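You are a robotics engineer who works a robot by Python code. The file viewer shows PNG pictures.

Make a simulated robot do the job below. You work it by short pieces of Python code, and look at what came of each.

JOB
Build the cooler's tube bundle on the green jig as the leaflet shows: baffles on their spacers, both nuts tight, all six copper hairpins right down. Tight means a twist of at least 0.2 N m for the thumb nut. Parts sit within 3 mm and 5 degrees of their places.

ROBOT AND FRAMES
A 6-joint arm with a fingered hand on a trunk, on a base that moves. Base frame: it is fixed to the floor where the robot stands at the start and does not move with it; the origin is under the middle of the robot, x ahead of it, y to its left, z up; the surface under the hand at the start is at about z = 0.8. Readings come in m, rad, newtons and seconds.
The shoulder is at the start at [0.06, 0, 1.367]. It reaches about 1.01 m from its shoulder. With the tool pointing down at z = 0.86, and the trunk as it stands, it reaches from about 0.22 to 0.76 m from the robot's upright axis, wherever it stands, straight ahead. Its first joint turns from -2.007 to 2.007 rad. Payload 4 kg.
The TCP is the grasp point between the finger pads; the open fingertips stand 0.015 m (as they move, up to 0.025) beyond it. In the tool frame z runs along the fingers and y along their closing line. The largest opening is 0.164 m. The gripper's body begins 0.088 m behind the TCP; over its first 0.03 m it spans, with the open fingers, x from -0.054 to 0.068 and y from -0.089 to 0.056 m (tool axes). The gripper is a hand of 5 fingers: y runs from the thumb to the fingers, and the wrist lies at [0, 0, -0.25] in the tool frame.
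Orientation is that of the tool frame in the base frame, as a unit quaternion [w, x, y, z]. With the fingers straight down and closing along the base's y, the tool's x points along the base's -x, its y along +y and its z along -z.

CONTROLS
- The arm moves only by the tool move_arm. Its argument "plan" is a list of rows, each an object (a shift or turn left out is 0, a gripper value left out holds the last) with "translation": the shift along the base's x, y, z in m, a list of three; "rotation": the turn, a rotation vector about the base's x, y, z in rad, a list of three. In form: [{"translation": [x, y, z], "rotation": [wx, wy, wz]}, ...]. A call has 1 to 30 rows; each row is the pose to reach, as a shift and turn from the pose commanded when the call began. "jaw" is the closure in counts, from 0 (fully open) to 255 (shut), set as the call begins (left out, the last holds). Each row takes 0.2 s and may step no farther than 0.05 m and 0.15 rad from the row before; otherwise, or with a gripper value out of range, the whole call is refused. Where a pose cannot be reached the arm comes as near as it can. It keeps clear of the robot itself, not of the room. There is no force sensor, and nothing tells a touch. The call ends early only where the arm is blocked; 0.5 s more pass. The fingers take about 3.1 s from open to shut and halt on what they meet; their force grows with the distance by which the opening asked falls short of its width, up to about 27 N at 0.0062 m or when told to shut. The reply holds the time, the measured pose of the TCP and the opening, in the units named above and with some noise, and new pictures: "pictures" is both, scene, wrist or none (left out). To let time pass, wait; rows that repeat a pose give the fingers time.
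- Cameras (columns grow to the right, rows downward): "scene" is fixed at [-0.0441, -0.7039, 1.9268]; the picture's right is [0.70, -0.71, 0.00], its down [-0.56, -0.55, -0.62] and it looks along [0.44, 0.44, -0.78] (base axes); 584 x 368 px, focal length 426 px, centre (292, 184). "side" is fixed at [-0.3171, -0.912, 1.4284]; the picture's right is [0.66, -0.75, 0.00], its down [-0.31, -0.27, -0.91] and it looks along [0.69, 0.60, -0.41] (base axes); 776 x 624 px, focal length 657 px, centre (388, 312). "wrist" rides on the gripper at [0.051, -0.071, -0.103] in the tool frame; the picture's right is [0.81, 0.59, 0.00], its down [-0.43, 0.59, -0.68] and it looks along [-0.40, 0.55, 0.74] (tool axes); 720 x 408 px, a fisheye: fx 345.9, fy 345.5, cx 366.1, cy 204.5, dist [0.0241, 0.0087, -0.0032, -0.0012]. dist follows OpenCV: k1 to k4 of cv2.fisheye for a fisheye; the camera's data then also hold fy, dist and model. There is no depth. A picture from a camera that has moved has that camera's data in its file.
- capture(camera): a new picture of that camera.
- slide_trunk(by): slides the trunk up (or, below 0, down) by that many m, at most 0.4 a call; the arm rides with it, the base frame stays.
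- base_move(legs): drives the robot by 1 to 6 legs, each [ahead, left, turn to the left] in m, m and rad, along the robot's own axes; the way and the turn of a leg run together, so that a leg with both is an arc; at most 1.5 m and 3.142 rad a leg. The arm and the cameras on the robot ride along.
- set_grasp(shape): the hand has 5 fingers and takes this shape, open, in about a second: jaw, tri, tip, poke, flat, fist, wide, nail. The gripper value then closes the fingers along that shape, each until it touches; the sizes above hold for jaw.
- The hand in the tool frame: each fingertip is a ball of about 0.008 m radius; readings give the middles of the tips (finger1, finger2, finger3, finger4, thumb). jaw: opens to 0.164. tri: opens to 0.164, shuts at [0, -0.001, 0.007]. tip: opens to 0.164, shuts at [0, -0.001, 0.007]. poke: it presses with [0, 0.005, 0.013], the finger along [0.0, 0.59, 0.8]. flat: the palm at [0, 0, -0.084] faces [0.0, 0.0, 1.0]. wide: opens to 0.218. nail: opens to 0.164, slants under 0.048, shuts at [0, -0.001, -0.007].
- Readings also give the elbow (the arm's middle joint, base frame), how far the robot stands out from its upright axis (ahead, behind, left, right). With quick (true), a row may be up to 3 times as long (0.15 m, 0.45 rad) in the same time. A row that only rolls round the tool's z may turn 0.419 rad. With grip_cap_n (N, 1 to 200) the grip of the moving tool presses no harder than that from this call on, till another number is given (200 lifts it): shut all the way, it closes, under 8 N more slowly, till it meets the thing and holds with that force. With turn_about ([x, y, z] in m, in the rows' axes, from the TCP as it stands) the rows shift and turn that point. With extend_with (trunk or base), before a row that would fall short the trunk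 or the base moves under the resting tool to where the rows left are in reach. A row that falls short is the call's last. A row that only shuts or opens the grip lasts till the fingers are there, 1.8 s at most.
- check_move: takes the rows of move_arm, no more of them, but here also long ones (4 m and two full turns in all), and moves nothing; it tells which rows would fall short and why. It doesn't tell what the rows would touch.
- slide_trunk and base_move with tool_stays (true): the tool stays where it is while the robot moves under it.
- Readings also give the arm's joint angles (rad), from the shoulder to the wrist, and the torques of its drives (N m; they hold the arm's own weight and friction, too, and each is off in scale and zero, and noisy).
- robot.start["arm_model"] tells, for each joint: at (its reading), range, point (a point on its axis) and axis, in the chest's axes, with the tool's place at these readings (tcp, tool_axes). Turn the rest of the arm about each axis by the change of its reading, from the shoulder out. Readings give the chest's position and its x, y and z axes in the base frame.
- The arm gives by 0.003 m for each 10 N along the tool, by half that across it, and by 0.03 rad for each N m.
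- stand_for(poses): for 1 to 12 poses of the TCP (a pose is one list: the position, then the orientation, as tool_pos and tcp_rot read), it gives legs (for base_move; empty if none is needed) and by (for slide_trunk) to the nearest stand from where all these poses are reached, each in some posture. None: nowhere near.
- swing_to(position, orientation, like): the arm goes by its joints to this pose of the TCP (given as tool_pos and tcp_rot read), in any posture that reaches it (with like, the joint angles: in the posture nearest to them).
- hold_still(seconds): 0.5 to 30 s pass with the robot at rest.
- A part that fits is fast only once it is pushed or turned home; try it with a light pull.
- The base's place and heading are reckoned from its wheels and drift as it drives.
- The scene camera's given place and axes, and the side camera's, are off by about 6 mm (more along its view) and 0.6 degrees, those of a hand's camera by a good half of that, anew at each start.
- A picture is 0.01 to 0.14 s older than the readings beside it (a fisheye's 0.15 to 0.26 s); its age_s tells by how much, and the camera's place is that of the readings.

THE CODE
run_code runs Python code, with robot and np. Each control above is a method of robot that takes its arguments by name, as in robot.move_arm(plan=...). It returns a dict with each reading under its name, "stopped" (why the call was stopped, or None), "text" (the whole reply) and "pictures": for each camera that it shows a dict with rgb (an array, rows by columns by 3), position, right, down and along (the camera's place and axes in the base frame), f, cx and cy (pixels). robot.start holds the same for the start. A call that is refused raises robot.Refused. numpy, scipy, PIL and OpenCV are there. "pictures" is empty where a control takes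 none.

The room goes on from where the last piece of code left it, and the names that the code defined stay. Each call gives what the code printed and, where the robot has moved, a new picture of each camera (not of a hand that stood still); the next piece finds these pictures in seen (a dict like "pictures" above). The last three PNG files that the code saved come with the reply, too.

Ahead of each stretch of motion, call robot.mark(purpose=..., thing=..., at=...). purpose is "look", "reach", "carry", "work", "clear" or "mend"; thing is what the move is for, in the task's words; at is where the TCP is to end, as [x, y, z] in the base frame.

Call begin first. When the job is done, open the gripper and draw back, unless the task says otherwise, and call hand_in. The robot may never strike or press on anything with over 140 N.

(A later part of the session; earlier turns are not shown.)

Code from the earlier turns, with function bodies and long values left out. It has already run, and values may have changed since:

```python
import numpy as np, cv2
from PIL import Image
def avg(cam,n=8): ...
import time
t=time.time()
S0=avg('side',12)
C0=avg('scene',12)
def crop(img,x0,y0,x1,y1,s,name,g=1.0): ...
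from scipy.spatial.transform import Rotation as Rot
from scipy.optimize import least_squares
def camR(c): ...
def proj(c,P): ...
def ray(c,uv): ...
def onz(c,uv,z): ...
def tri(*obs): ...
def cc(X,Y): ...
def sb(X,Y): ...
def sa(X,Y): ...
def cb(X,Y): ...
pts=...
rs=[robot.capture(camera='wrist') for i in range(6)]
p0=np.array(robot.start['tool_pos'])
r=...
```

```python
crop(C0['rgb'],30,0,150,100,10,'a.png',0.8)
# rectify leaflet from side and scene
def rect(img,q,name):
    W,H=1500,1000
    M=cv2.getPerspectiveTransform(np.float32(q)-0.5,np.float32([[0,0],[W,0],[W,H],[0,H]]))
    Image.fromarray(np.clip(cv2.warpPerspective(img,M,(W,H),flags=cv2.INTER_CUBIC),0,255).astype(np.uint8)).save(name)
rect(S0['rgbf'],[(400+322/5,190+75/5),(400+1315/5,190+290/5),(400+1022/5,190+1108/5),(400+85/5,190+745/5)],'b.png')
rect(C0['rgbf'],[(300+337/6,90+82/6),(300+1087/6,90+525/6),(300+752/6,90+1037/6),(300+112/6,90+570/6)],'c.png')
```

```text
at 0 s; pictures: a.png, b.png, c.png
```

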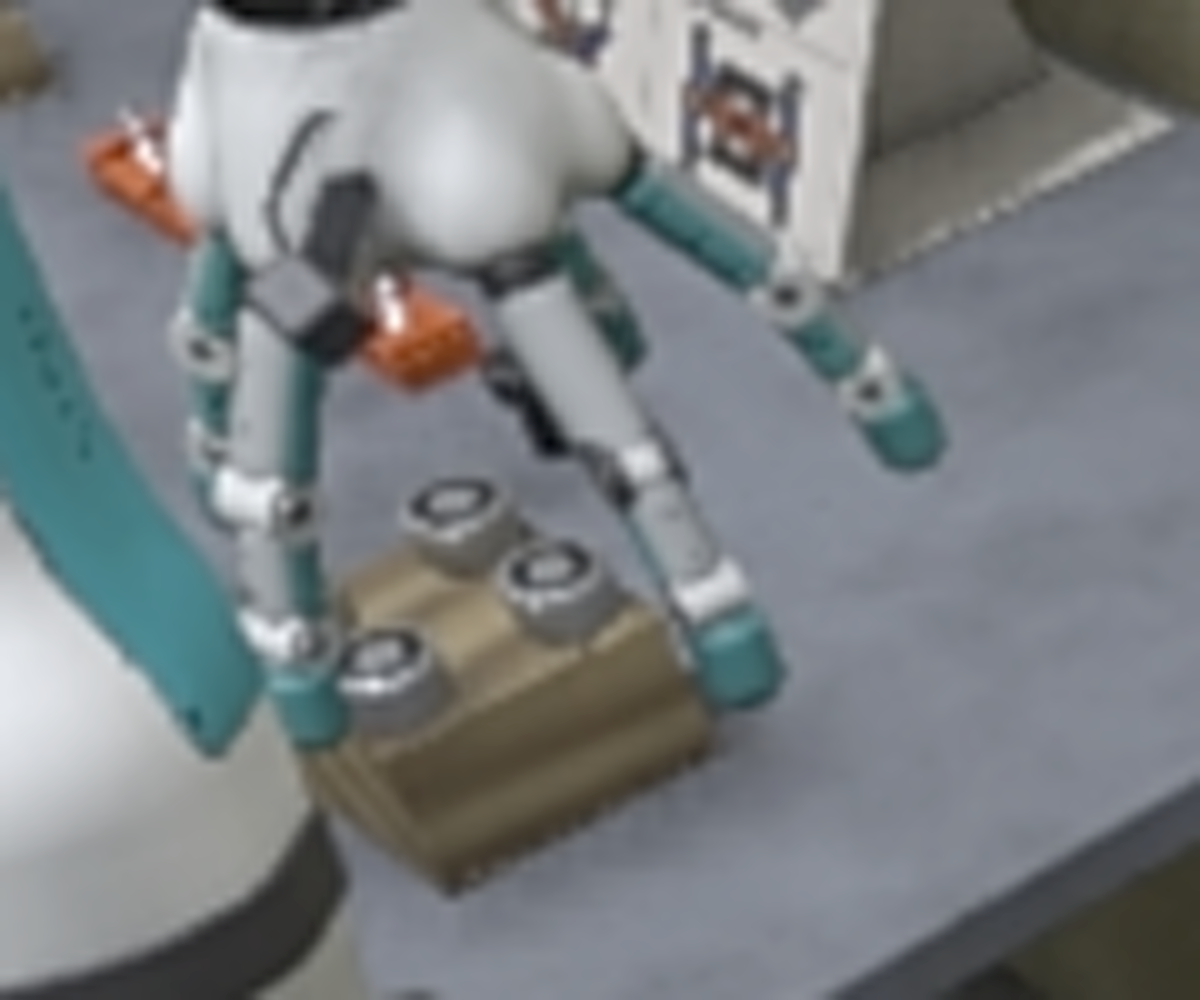

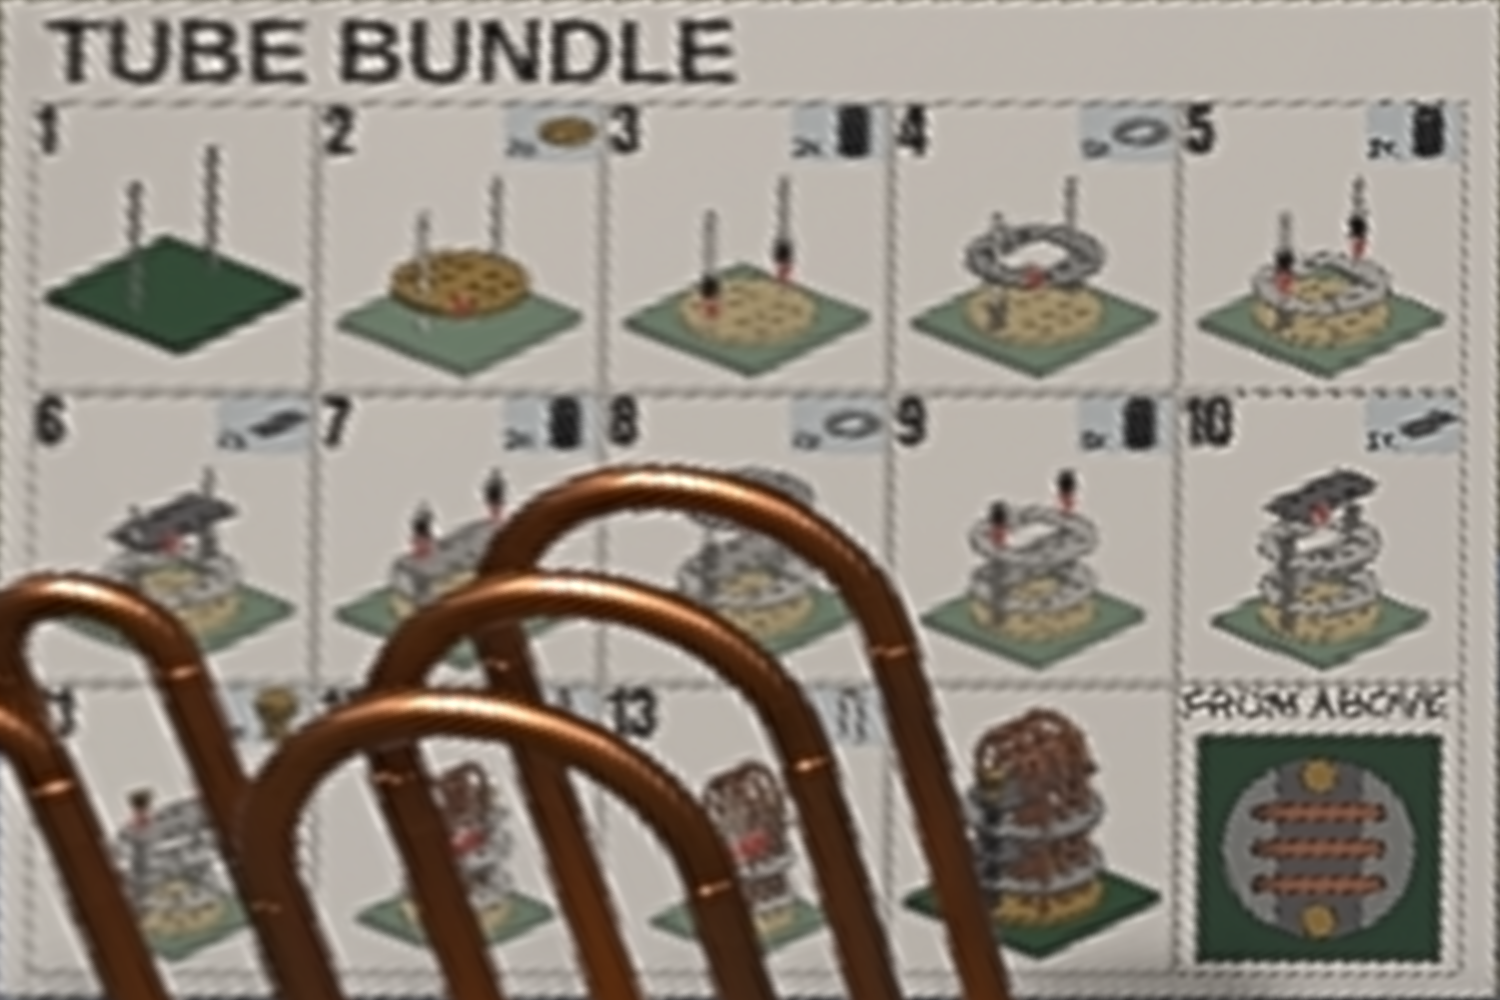

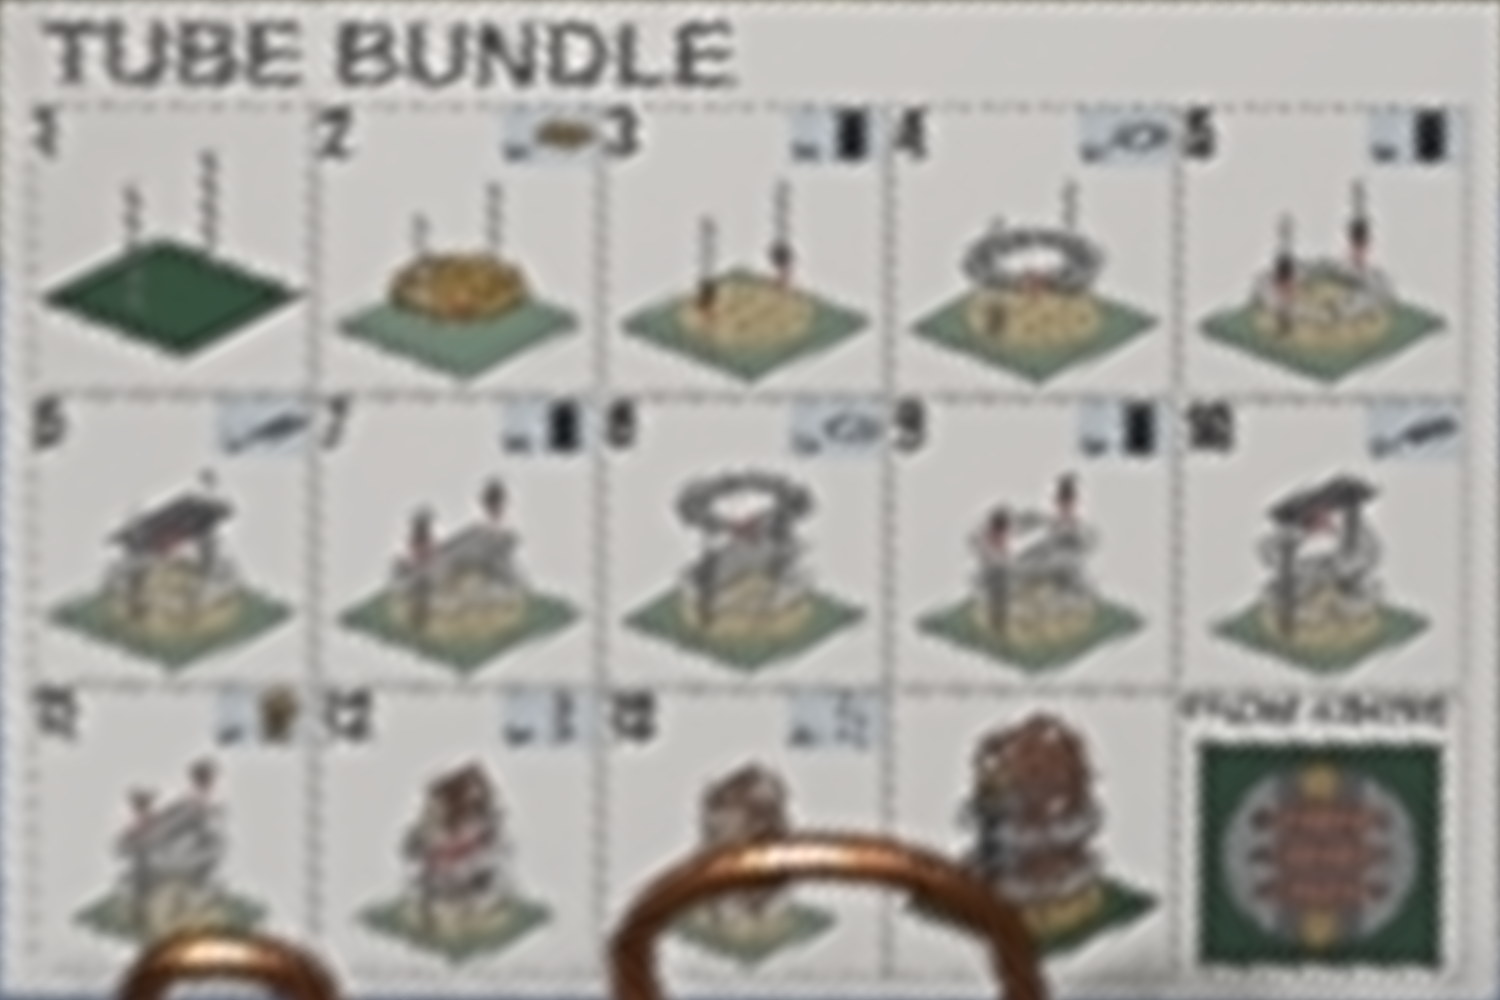

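```python
robot.mark(purpose='reach',thing='brass tube sheet',at=[0.255,0.10,0.86])
r=robot.base_move(legs=[[-0.09,0,0]])
print(r['text'])
last=r
```

```text
time_s: 1.6
tool_pos: [0.1975, 0.3878, 1.2619]
tcp_rot: [0.0, 0.0, 1.0, 0.0]
gripper_width: 0.1643
shape: jaw
fingertips: [[0.085, -0.0284, 0.0067], [0.0532, 0.0733, 0.0066], [-0.0529, 0.0729, 0.0072], [-0.0847, -0.0276, 0.007], [-0.0004, -0.0899, 0.0073]]
joint angles: [-1.037, 0.154, 0.0, 2.023, 0.0, 0.965, -0.534]
joint torques: [0.09, -9.81, -0.45, -12.26, -0.19, 0.08, 0.04]
elbow: [0.0193, 0.0807, 1.7097]
trunk travel left (down, up): [-0.895, 0.095]
robot x, y, heading: [-0.088, -0.0007, 0.002]
stands out: [0.384, 0.317, 0.472, 0.308]
chest position: [-0.0898, 0.0033, 1.3678]
chest axes: [[1.0, 0.0002, 0.0003], [-0.0002, 1.0, -0.002], [-0.0003, 0.002, 1.0]]
at 2 s; pictures: scene, wrist, side
```

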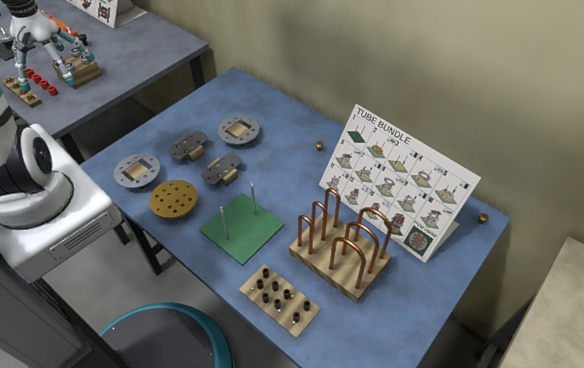

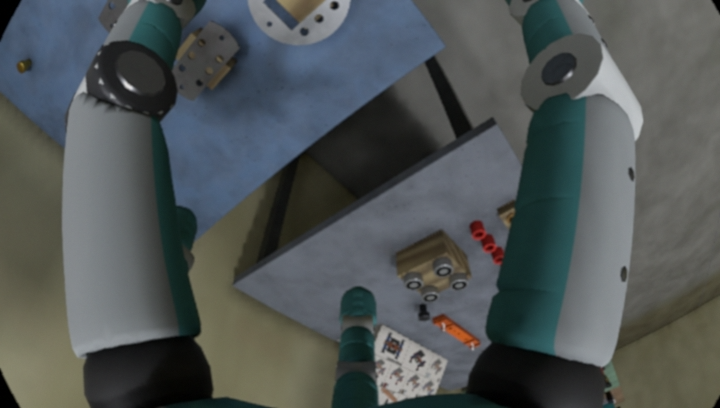

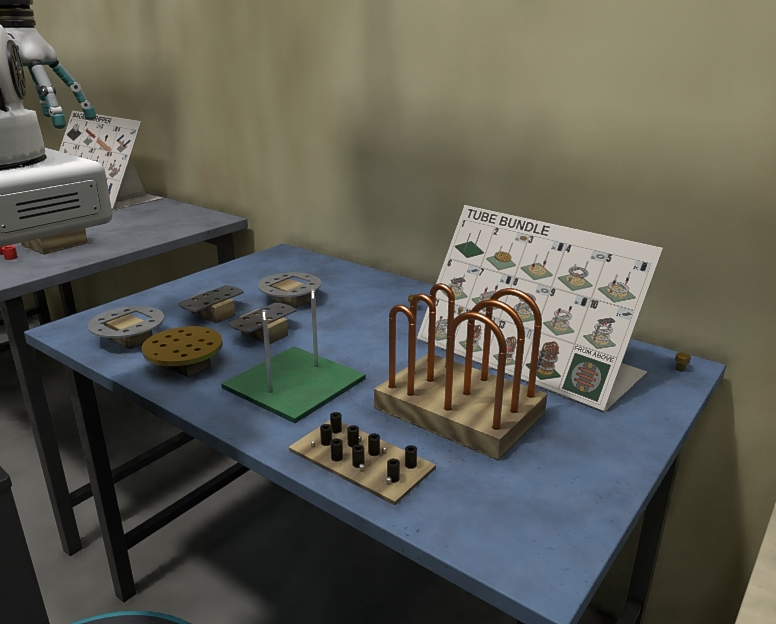

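```python
import pickle
S1=avg('side',10); C1=avg('scene',10)
LOG=[]; WV={}
def q2R(q): return Rot.from_quat([q[1],q[2],q[3],q[0]]).as_matrix()
R0=np.diag([-1.,1.,-1.])
def Rz(deg): return Rot.from_euler('z',deg,degrees=True).as_matrix()
def Ryaw(deg): return Rz(deg)@R0
def yaw_of(R):
    M=R@R0.T; return np.degrees(np.arctan2(M[1,0],M[0,0]))
print(last['tcp_rot'],last['tool_pos'],last.keys())
def meas(r=None):
    r=r or last
    return np.array(r['tool_pos']),q2R(r['tcp_rot'])
CMD={'p':meas()[0].copy(),'R':meas()[1].copy()}
def rows_for(wps,step=0.04,rstep=0.13,ease=True,endstep=None):
    # wps: list of (p,R); polyline with rounded corners, sampled evenly with eased ends
    P=[CMD['p']]+[np.array(w[0],float) for w in wps]; Rs=[CMD['R']]+[w[1] for w in wps]
    segs=[]
    for i in range(len(wps)):
        rv=Rot.from_matrix(Rs[i+1]@Rs[i].T).as_rotvec()
        st=wps[i][2] if len(wps[i])>2 else step
        segs.append((max(np.linalg.norm(P[i+1]-P[i])/st,np.linalg.norm(rv)/rstep,1e-6),rv))
    T=np.cumsum([0]+[s[0] for s in segs])
    n=int(np.ceil(T[-1]-1e-6))
    if ease and n>=3:
        n+=1; w=np.ones(n); w[0]=w[-1]=0.5
    else:
        n=max(n,1); w=np.ones(n)
    ts=np.cumsum(w)/w.sum()*T[-1]
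    out=[]
    for t in ts:
        i=min(np.searchsorted(T,t-1e-9)-1,len(segs)-1); i=max(i,0); a=(t-T[i])/segs[i][0]
        out.append((P[i]+(P[i+1]-P[i])*a,Rot.from_rotvec(segs[i][1]*a).as_matrix()@Rs[i]))
    return out
def plan_of(poses):
    return [{'translation':[float(x) for x in p-CMD['p']],'rotation':[float(x) for x in Rot.from_matrix(R@CMD['R'].T).as_rotvec()]} for p,R in poses]
def status(r):
    p,R=meas(r)
    e=Rot.from_matrix(R@CMD['R'].T).as_rotvec()
    print('t',r['time_s'],'pos',p,'yaw %.2f'%yaw_of(R),'err mm',np.round((p-CMD['p'])*1e3,1),'rot mrad',np.round(e*1e3,1),'w',r['gripper_width'],'tq',r['joint torques'],'STOP '+str(r['stopped']) if r['stopped'] else '')
def send(poses,quiet=False,**kw):
    global last
    for k in range(0,len(poses),30):
        ch=poses[k:k+30]
        r=robot.move_arm(plan=plan_of(ch),**kw); last=r
        CMD['p']=np.array(ch[-1][0],float).copy(); CMD['R']=ch[-1][1].copy()
        LOG.append((CMD['p'].copy(),CMD['R'].copy(),{a:b for a,b in r.items() if a!='pictures'}))
        if not quiet or r['stopped']: status(r)
        if r['stopped'] or 'short' in r['text']:
            print(r['text']); raise RuntimeError('stopped')
    return r
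def go(*wps,step=0.04,rstep=0.13,ease=True,**kw):
    return send(rows_for(list(wps),step,rstep,ease),**kw)
def check(*wps):
    print(robot.check_move(plan=plan_of([(np.array(w[0]),w[1]) for w in wps]))['text'])
def wshot(name,n=4):
    v=avg('wrist',n); v['tp'],v['tR']=meas(); v['tips']=np.array(last['fingertips']); WV[name]=v; return v
wshot('w0')
check(((0.225,0.27,1.15),Ryaw(-70)),((0.25,0.16,1.03),Ryaw(-125)),((0.26,0.11,0.93),Ryaw(-176)))
go(((0.225,0.27,1.15),Ryaw(-70)))
print(last['text'])
v=wshot('w1'); print({a:b for a,b in v.items() if not a.startswith('rgb')})
```

```text
[0.0, 0.0, 1.0, 0.0] [0.1975, 0.3878, 1.2619] dict_keys(['stopped', 'text', 'time_s', 'tool_pos', 'tcp_rot', 'gripper_width', 'shape', 'fingertips', 'joint angles', 'joint torques', 'elbow', 'trunk travel left (down, up)', 'robot x, y, heading', 'stands out', 'chest position', 'chest axes', 'pictures'])
every row is in reach
fingertips at the last pose, as now bent (base frame): [[0.343, 0.143, 0.922], [0.318, 0.04, 0.922], [0.212, 0.032, 0.922], [0.173, 0.131, 0.922], [0.254, 0.198, 0.922]]
t 4.9 pos [0.2242 0.2689 1.149 ] yaw -69.96 err mm [-0.8 -1.1 -1. ] rot mrad [3.9 2.1 0.8] w 0.1643 tq [0.75, -9.02, -0.52, -8.66, 0.05, -0.04, -0.06] 
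time_s: 4.9
tool_pos: [0.2242, 0.2689, 1.149]
tcp_rot: [-0.002, 0.573, 0.819, 0.001]
gripper_width: 0.1643
shape: jaw
fingertips: [[0.085, -0.0284, 0.0067], [0.0532, 0.0733, 0.0066], [-0.0529, 0.0729, 0.0072], [-0.0847, -0.0276, 0.007], [-0.0004, -0.0899, 0.0073]]
joint angles: [-0.806, 0.183, 0.0, 2.34, 0.005, 0.613, 0.452]
joint torques: [0.75, -9.02, -0.52, -8.66, 0.05, -0.04, -0.06]
elbow: [0.0437, 0.0736, 1.7062]
joints allow a turn about the tool's z of: [2.443, -3.491]
trunk travel left (down, up): [-0.895, 0.095]
robot x, y, heading: [-0.0879, -0.0007, 0.002]
stands out: [0.413, 0.317, 0.356, 0.308]
chest position: [-0.0891, 0.003, 1.3668]
chest axes: [[1.0, 0.0001, -0.0005], [-0.0001, 1.0, -0.0017], [0.0005, 0.0017, 1.0]]
{'position': array([0.1421, 0.2931, 1.2523]), 'right': array([0.2738, 0.9617, 0.0034]), 'down': array([ 0.7079, -0.2039,  0.6763]), 'along': array([ 0.6512, -0.1828, -0.7366]), 'f': 345.9, 'cx': 366.1, 'cy': 204.5, 'fy': 345.5, 'dist': array([ 0.0241,  0.0087, -0.0032, -0.0012]), 'model': 'fisheye', 'age_s': 0.162, 'tp': array([0.2242, 0.2689, 1.149 ]), 'tR': array([[-0.3427,  0.9394, -0.0021],
       [ 0.9394,  0.3427,  0.0039],
       [ 0.0044, -0.0007, -1.    ]]), 'tips': array([[ 0.085 , -0.0284,  0.0067],
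       [ 0.0532,  0.0733,  0.0066],
       [-0.0529,  0.0729,  0.0072],
       [-0.0847, -0.0276,  0.007 ],
       [-0.0004, -0.0899,  0.0073]])}
at 5 s; pictures: scene, wrist, side
```

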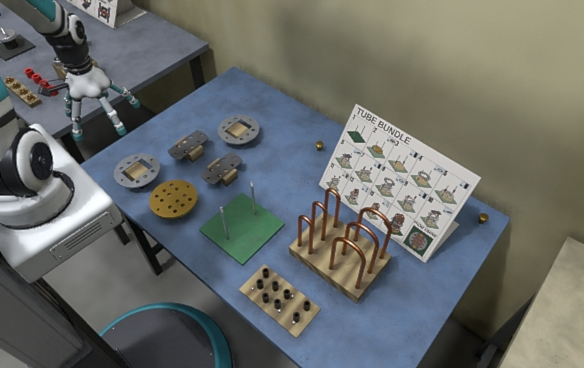

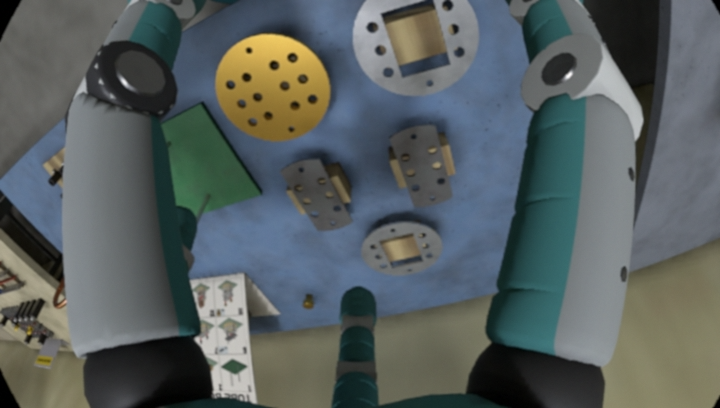

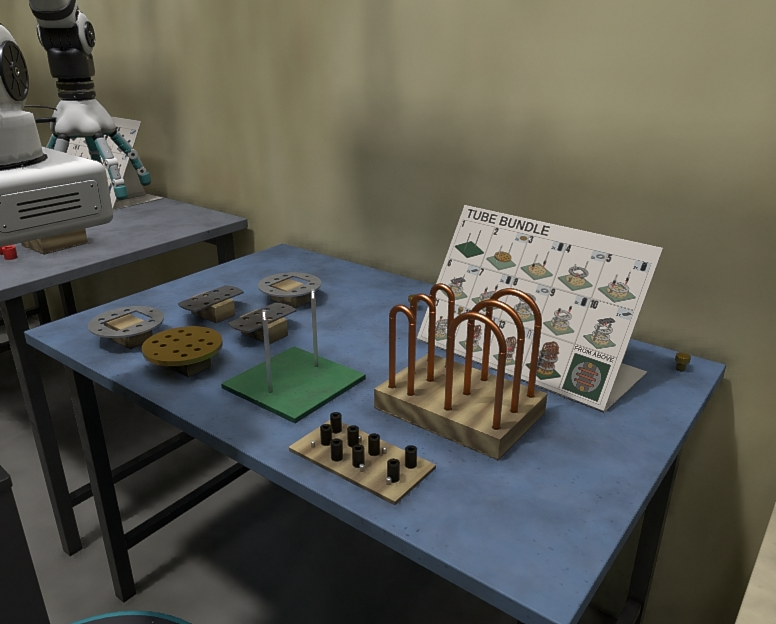

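```python
go(((0.25,0.16,1.03),Ryaw(-125)))
v=wshot('w2')
crop(WV['w1']['rgb'],180,0,500,320,4,'a.png',0.8)
crop(WV['w2']['rgb'],180,0,540,330,4,'b.png',0.8)
```

```text
t 7.2 pos [0.2524 0.1585 1.0291] yaw -124.82 err mm [ 2.4 -1.5 -0.9] rot mrad [3.5 1.8 3.2] w 0.1643 tq [0.61, -10.99, -0.3, -4.29, -0.08, -0.08, 0.05]
at 7 s; pictures: scene, wrist, side, a.png, b.png
```

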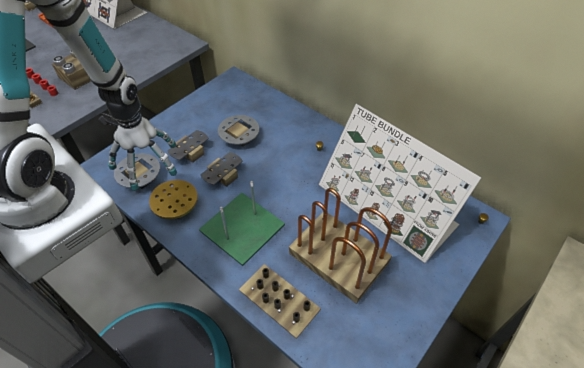

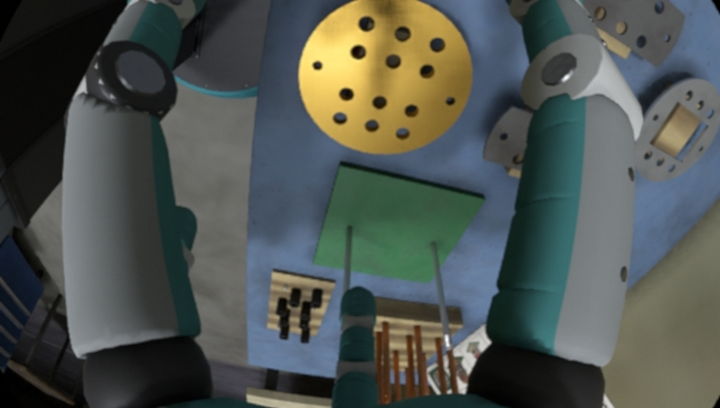

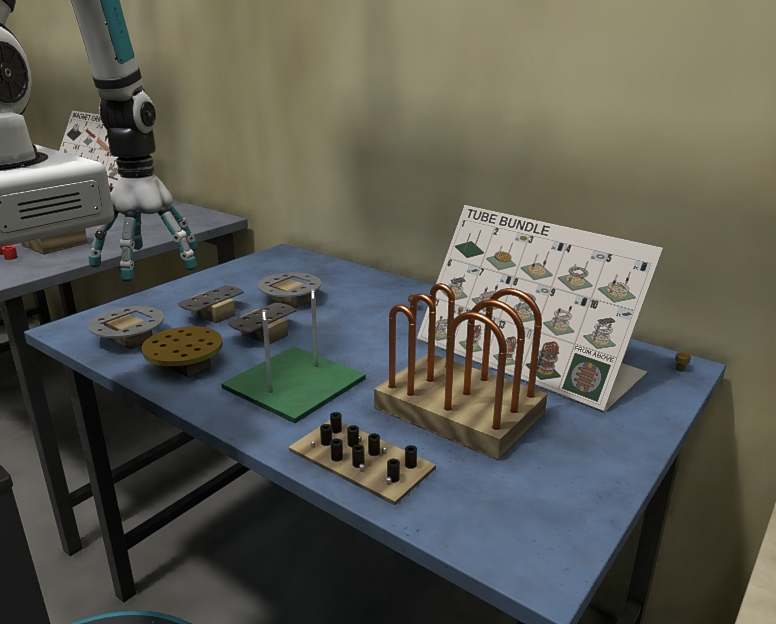

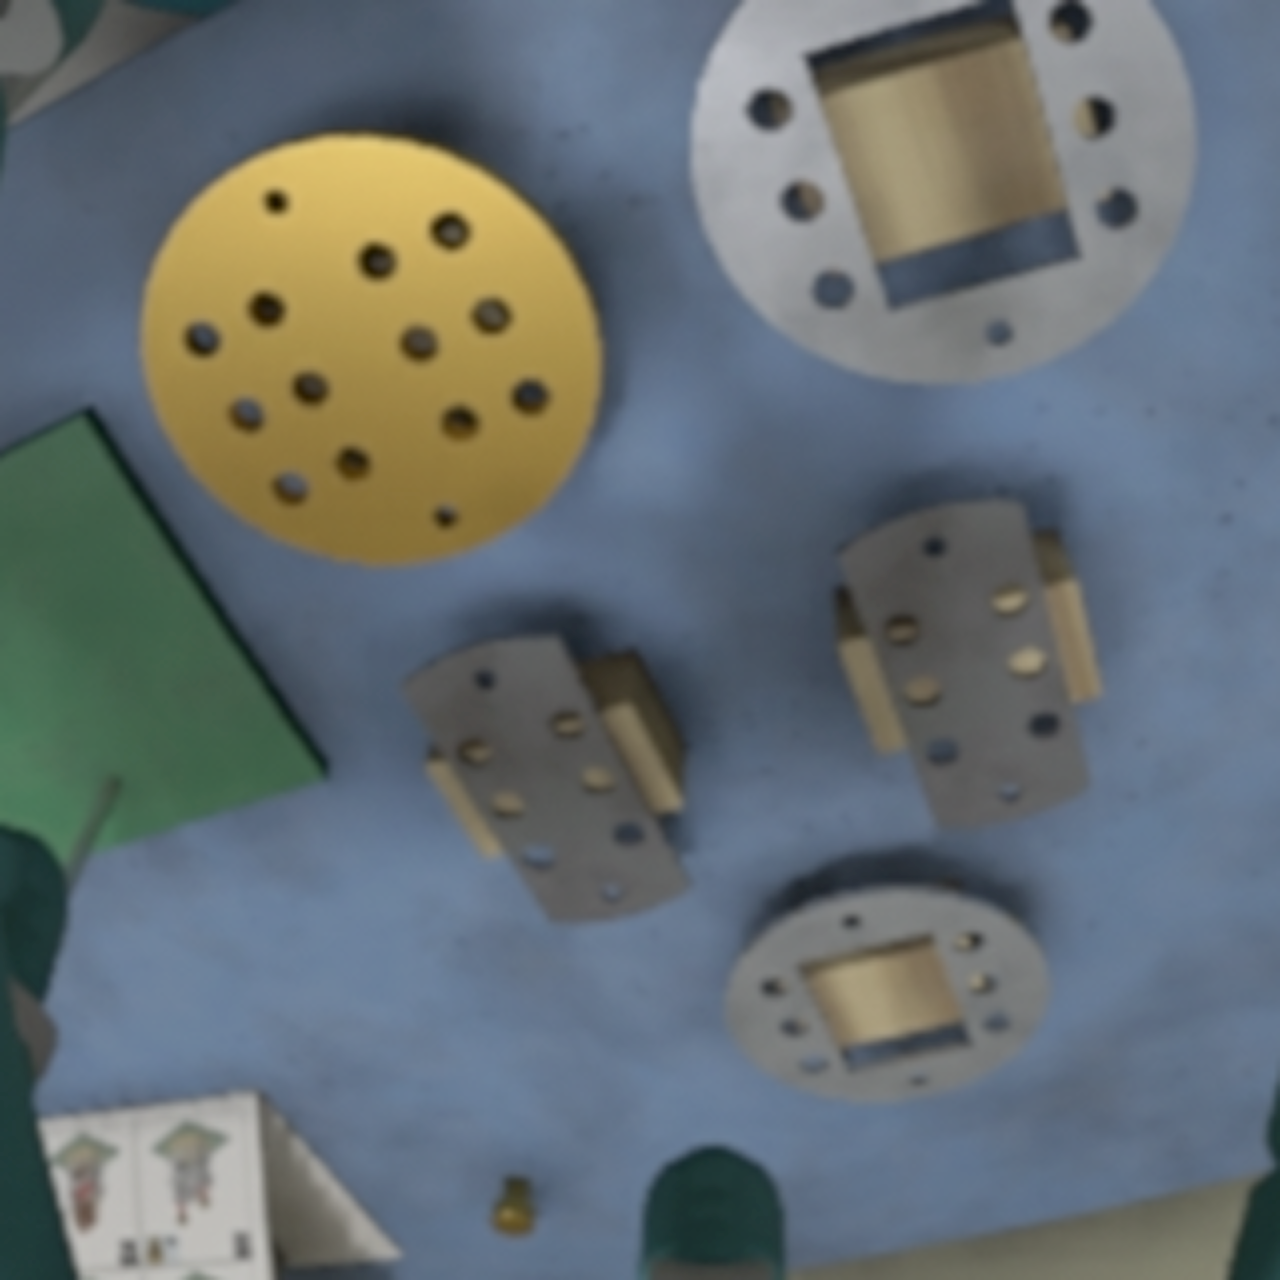

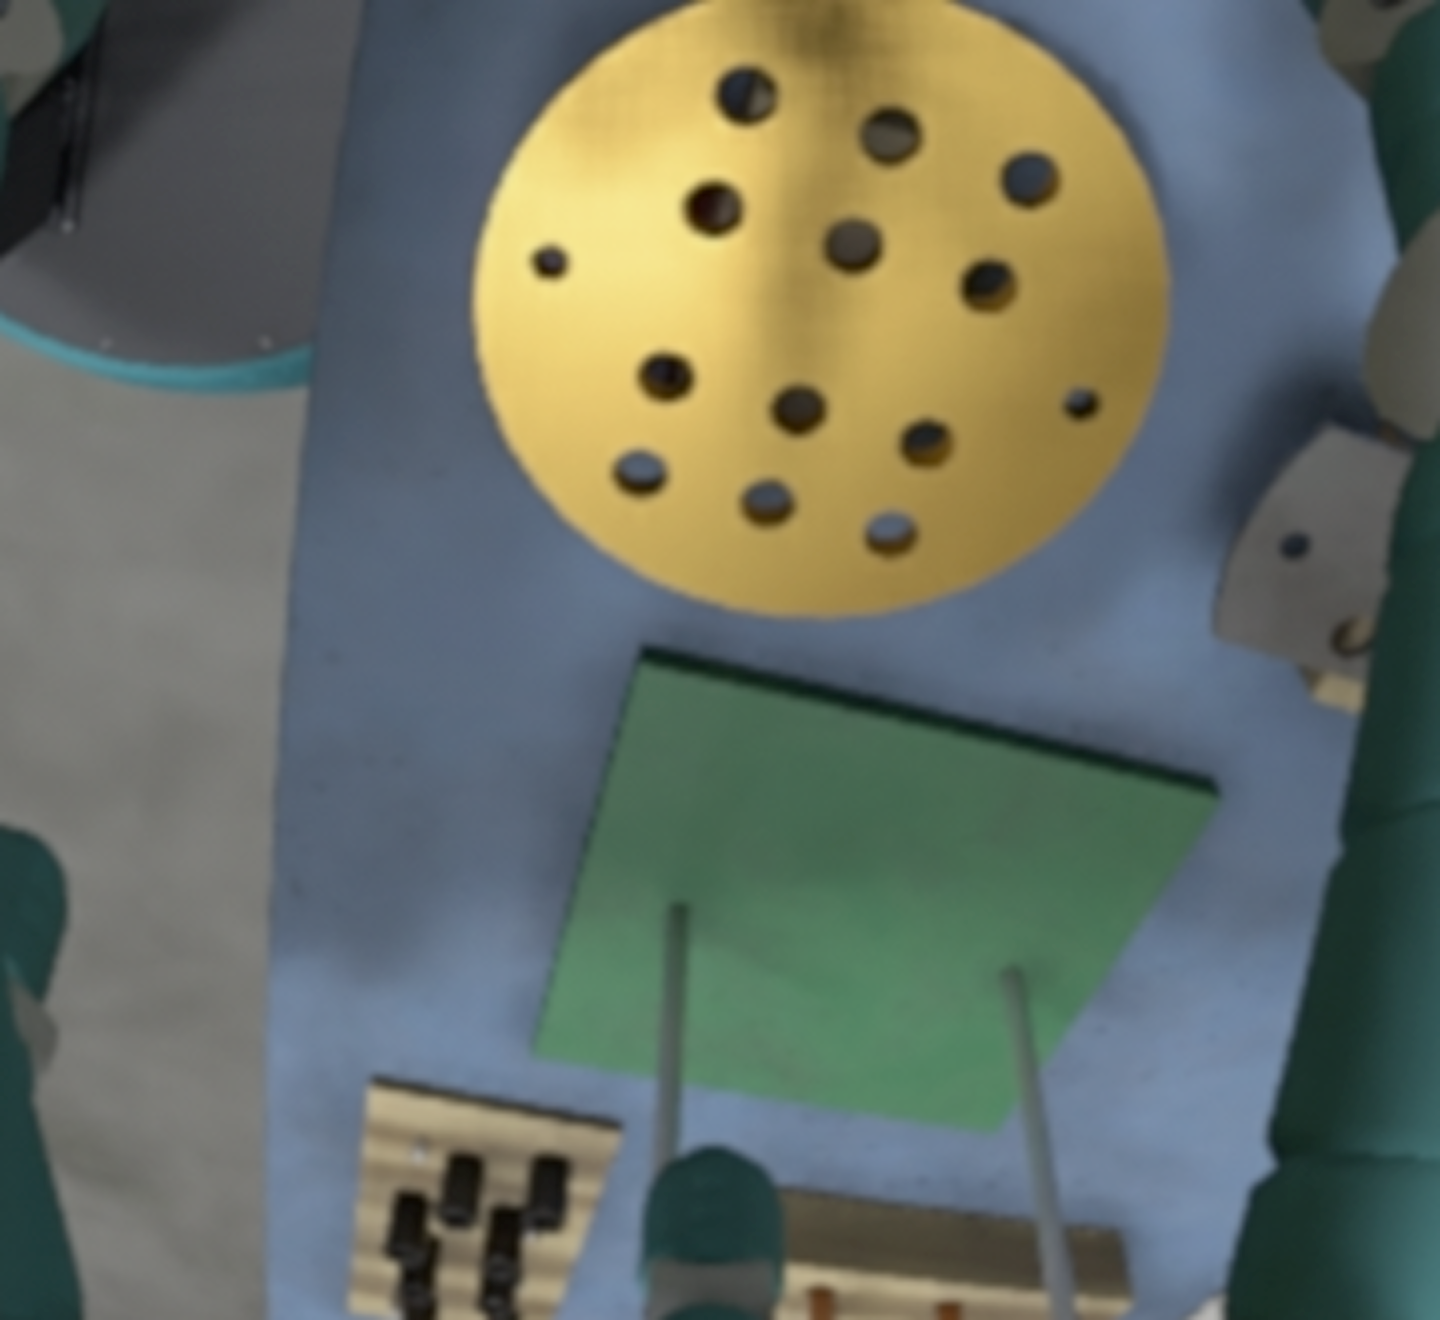

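```python
def w1a(X,Y): return (180+X/4,Y/4)
OBS={k:{'C':a,**({'S':b} if b else {})} for k,(a,b) in pts.items()}
del OBS['nut1']
add={'w1':{'sheet_a':(276,202),'sheet_b':(445,517),'strip1_a':(485,679),'strip1_b':(611,891),'strip2_a':(934,546),'strip2_b':(1009,792),'ring2_a':(851,922),'ring2_b':(919,1081),'ring1_b':(999,333),
 'jigL':(84,414),'jigF':(324,778),'rodB_b':(114,781),
 'h1':(450,231),'h2':(377,261),'h3':(267,309),'h4':(202,339),'h9':(530,396),'h12':(291,487)},
 'w2':{'sheet_a':(549,262),'sheet_b':(1081,404),'strip1_a':(1295,546),'jigL':(640,660),'jigF':(1221,795),'jigR':(999,1133),'jigN':(533,1055),'rodA_b':(679,908),'rodB_b':(1012,972),'trayL':(370,1085),
 'h1':(746,95),'h2':(713,208),'h3':(666,376),'h4':(640,472),'h9':(1030,179),'h12':(891,534)}}
for v,d in add.items():
    for k,uv in d.items(): OBS.setdefault(k,{})[v]=w1a(*uv)
for k,uv in {'h1':(341,367),'h2':(372,381),'h3':(424,405),'h4':(456,421),'h9':(444,325),'h12':(559,373)}.items(): OBS[k]['S']=sb(*uv)
for k,uv in {'h2':(257,702),'h3':(314,748),'h4':(349,777),'h9':(326,598),'h12':(455,695)}.items(): OBS[k]['C']=cc(*uv)
def adj(c,d):
    # d: rotvec, translation in the camera's own axes
    R=camR(c); c2=dict(c); R2=Rot.from_rotvec(d[:3]).as_matrix().T@R
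    c2['right'],c2['down'],c2['along']=R2; c2['position']=np.array(c['position'])+R.T@d[3:6]; return c2
def BA(OBS,views):
    names=list(OBS); X0=[]
    base={'C':C1,'S':S1,**{v:WV[v] for v in views}}
    for k in names: X0.append(tri(*[(base[c],uv) for c,uv in OBS[k].items()])[0])
    nv=len(views)
    def cams(x):
        cs={'C':adj(C1,x[0:6]),'S':adj(S1,x[6:12])}
        for i,v in enumerate(views): cs[v]=adj(adj(WV[v],x[18+6*i:24+6*i]),x[12:18])
        return cs
    sig=np.r_[[.01]*3,[.008]*3,[.01]*3,[.008]*3,[.006]*3,[.003]*3,([.001]*3+[.0006]*3)*nv]
    n0=len(sig)
    def f(x):
        cs=cams(x); X=x[n0:].reshape(-1,3); r=[x[:n0]/sig]
        for i,k in enumerate(names):
            for c,uv in OBS[k].items(): r.append((proj(cs[c],X[i])-uv)/0.3)
        ix=[names.index(k) for k in ['jigL','jigF','jigR','jigN','rodA_b','rodB_b']]
        r.append((X[ix,2]-X[ix,2].mean())/0.0003)
        for a in 'AB': r.append((X[names.index('rod%s_b'%a),:2]-X[names.index('rod%s_t'%a),:2])/0.0005)
        return np.concatenate(r)
    s=least_squares(f,np.r_[np.zeros(n0),np.ravel(X0)],loss='soft_l1',x_scale=1e-3)
    cs=cams(s.x); X=s.x[n0:].reshape(-1,3)
    print(s.x[:n0].reshape(-1,6)*1e3)
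    for i,k in enumerate(names): print(k,X[i],{c:np.round(proj(cs[c],X[i])-uv,1).tolist() for c,uv in OBS[k].items()})
    return cs,dict(zip(names,X)),s.x[:n0]
cs,XP,cal=BA(OBS,['w1','w2'])
```

```text
[[ 6.7157  4.2409  8.7153  0.2726 -8.5278  8.247 ]
 [-3.6707  4.482  -1.3014 -2.215  -7.39    2.0227]
 [ 2.3127  0.5226 -4.6372  1.4299  2.9587  5.0689]
 [-0.3941  0.7593 -0.1667  0.149   0.308  -0.4929]
 [ 0.4713 -0.7307  0.0626 -0.0947 -0.2005  0.8177]]
jigL [0.2743 0.0073 0.8144] {'C': [-0.1, -0.4], 'S': [-0.1, -0.4], 'w1': [-0.1, 0.0], 'w2': [-0.0, 0.1]}
jigF [0.4617 0.0192 0.8147] {'C': [-0.3, 0.1], 'S': [-0.2, 0.2], 'w1': [0.3, 0.2], 'w2': [-0.0, 0.5]}
jigR [ 0.4752 -0.1681  0.8149] {'C': [0.2, -0.9], 'S': [0.1, -0.2], 'w2': [-0.5, -0.3]}
jigN [ 0.287  -0.1808  0.8147] {'C': [0.0, 0.0], 'S': [-0.1, -0.0], 'w2': [0.0, 0.2]}
rodA_b [ 0.3145 -0.084   0.815 ] {'C': [0.3, -0.1], 'S': [0.4, -0.0], 'w2': [-0.1, -0.5]}
rodA_t [ 0.3148 -0.084   0.9773] {'C': [-0.4, 0.3], 'S': [0.0, -0.1]}
rodB_b [ 0.4342 -0.0765  0.8154] {'C': [0.1, 0.0], 'S': [0.3, 0.2], 'w1': [0.3, -0.2], 'w2': [-0.1, -0.2]}
rodB_t [ 0.4342 -0.0763  0.9749] {'C': [0.2, 1.2], 'S': [0.0, -0.1]}
sheet_a [0.2207 0.1293 0.8555] {'C': [-0.0, -0.2], 'S': [0.0, 0.0], 'w1': [-0.1, -0.2], 'w2': [0.1, 0.0]}
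sheet_b [0.3396 0.1368 0.8548] {'C': [-0.2, -0.1], 'S': [0.1, 0.1], 'w1': [0.0, -0.1], 'w2': [0.0, 0.1]}
strip1_a [0.4103 0.1215 0.8489] {'C': [-0.1, 0.2], 'S': [0.0, -0.1], 'w1': [-0.1, 0.1], 'w2': [0.0, -0.1]}
strip1_b [0.5288 0.1292 0.8477] {'C': [-0.1, 0.4], 'S': [-0.1, 0.2], 'w1': [0.1, 0.4]}
strip2_a [0.3992 0.29   0.8487] {'C': [0.0, 0.2], 'S': [0.1, -0.2], 'w1': [0.0, -0.1]}
strip2_b [0.5184 0.2979 0.8478] {'C': [0.0, 0.4], 'S': [-0.2, 0.1], 'w1': [0.1, 0.2]}
ring2_a [0.5736 0.2215 0.8476] {'C': [-0.1, -0.2], 'S': [0.0, 0.1], 'w1': [-0.0, 0.0]}
ring2_b [0.6931 0.2294 0.8481] {'C': [0.1, 0.2], 'S': [0.0, -0.3], 'w1': [0.0, -0.1]}
ring1_b [0.3272 0.3252 0.849 ] {'C': [-0.1, -0.0], 'S': [0.1, -0.0], 'w1': [-0.0, -0.1]}
trayL [ 0.23   -0.2291  0.8114] {'C': [0.1, -0.0], 'S': [-0.2, 0.1], 'w2': [0.1, 0.1]}
trayR [ 0.347  -0.4306  0.8115] {'C': [-0.1, -0.0], 'S': [0.0, 0.0]}
trayN [ 0.2437 -0.4374  0.8111] {'C': [0.0, 0.0], 'S': [-0.0, -0.0]}
sp0 [ 0.3126 -0.2521  0.8413] {'C': [0.0, 0.0], 'S': [-0.0, -0.0]}
sp1 [ 0.2779 -0.2649  0.841 ] {'C': [0.0, 0.0], 'S': [-0.0, -0.0]}
sp2 [ 0.3035 -0.2996  0.8411] {'C': [-0.1, -0.0], 'S': [0.0, 0.0]}
sp3 [ 0.2606 -0.3059  0.8415] {'C': [0.0, 0.0], 'S': [-0.0, -0.0]}
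sp4 [ 0.3081 -0.3401  0.842 ] {'C': [0.0, 0.0], 'S': [-0.0, -0.0]}
sp5 [ 0.2709 -0.3415  0.8417] {'C': [-0.1, -0.0], 'S': [0.0, 0.0]}
sp6 [ 0.3227 -0.4016  0.8412] {'C': [-0.1, -0.0], 'S': [0.0, 0.0]}
sp7 [ 0.28   -0.4032  0.8413] {'C': [-0.1, -0.0], 'S': [0.0, 0.0]}
peg0 [ 0.2561 -0.2571  0.821 ] {'C': [0.0, 0.0], 'S': [-0.0, -0.0]}
peg1 [ 0.2623 -0.3564  0.8224] {'C': [0.1, 0.0], 'S': [-0.0, -0.0]}
peg2 [ 0.266  -0.4063  0.822 ] {'C': [0.1, 0.0], 'S': [-0.1, -0.0]}
nut2 [ 0.9099 -0.6023  0.8326] {'C': [0.1, 0.0], 'S': [-0.1, 0.0]}
h1 [0.2476 0.1757 0.8553] {'w1': [-0.0, -0.0], 'w2': [0.0, -0.0], 'S': [0.0, -0.0]}
h2 [0.2492 0.151  0.8553] {'w1': [-0.1, -0.0], 'w2': [0.0, -0.0], 'S': [-0.0, 0.1], 'C': [0.0, -0.2]}
h3 [0.2518 0.1115 0.8551] {'w1': [-0.1, -0.0], 'w2': [0.1, 0.0], 'S': [-0.2, 0.0], 'C': [0.1, -0.0]}
h4 [0.2534 0.0869 0.8551] {'w1': [0.1, -0.2], 'w2': [0.0, 0.1], 'S': [0.0, -0.1], 'C': [0.2, 0.1]}
h9 [0.3071 0.1794 0.8545] {'w1': [0.0, 0.1], 'w2': [-0.1, -0.0], 'S': [-0.0, 0.1], 'C': [0.0, -0.5]}
h12 [0.3128 0.0908 0.8551] {'w1': [-0.1, 0.3], 'w2': [0.0, -0.1], 'S': [-0.1, 0.2], 'C': [-0.1, -0.1]}
at 7 s; pictures: none, as the robot has not moved
```

```python
robot.mark(purpose='reach',thing='brass tube sheet',at=[0.280,0.133,0.858])
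go(((0.279,0.134,0.915),Ryaw(-176.4)))
v=wshot('w3')
crop(v['rgb'],160,0,560,408,3,'a.png',0.8)
```

```text
t 9.2 pos [0.2781 0.1319 0.9145] yaw -176.45 err mm [-0.9 -2.1 -0.5] rot mrad [-0.1  4.  -0.9] w 0.1643 tq [-0.73, -13.14, -0.12, -1.77, -0.1, -0.15, -0.11]
at 9 s; pictures: scene, wrist, side, a.png
```

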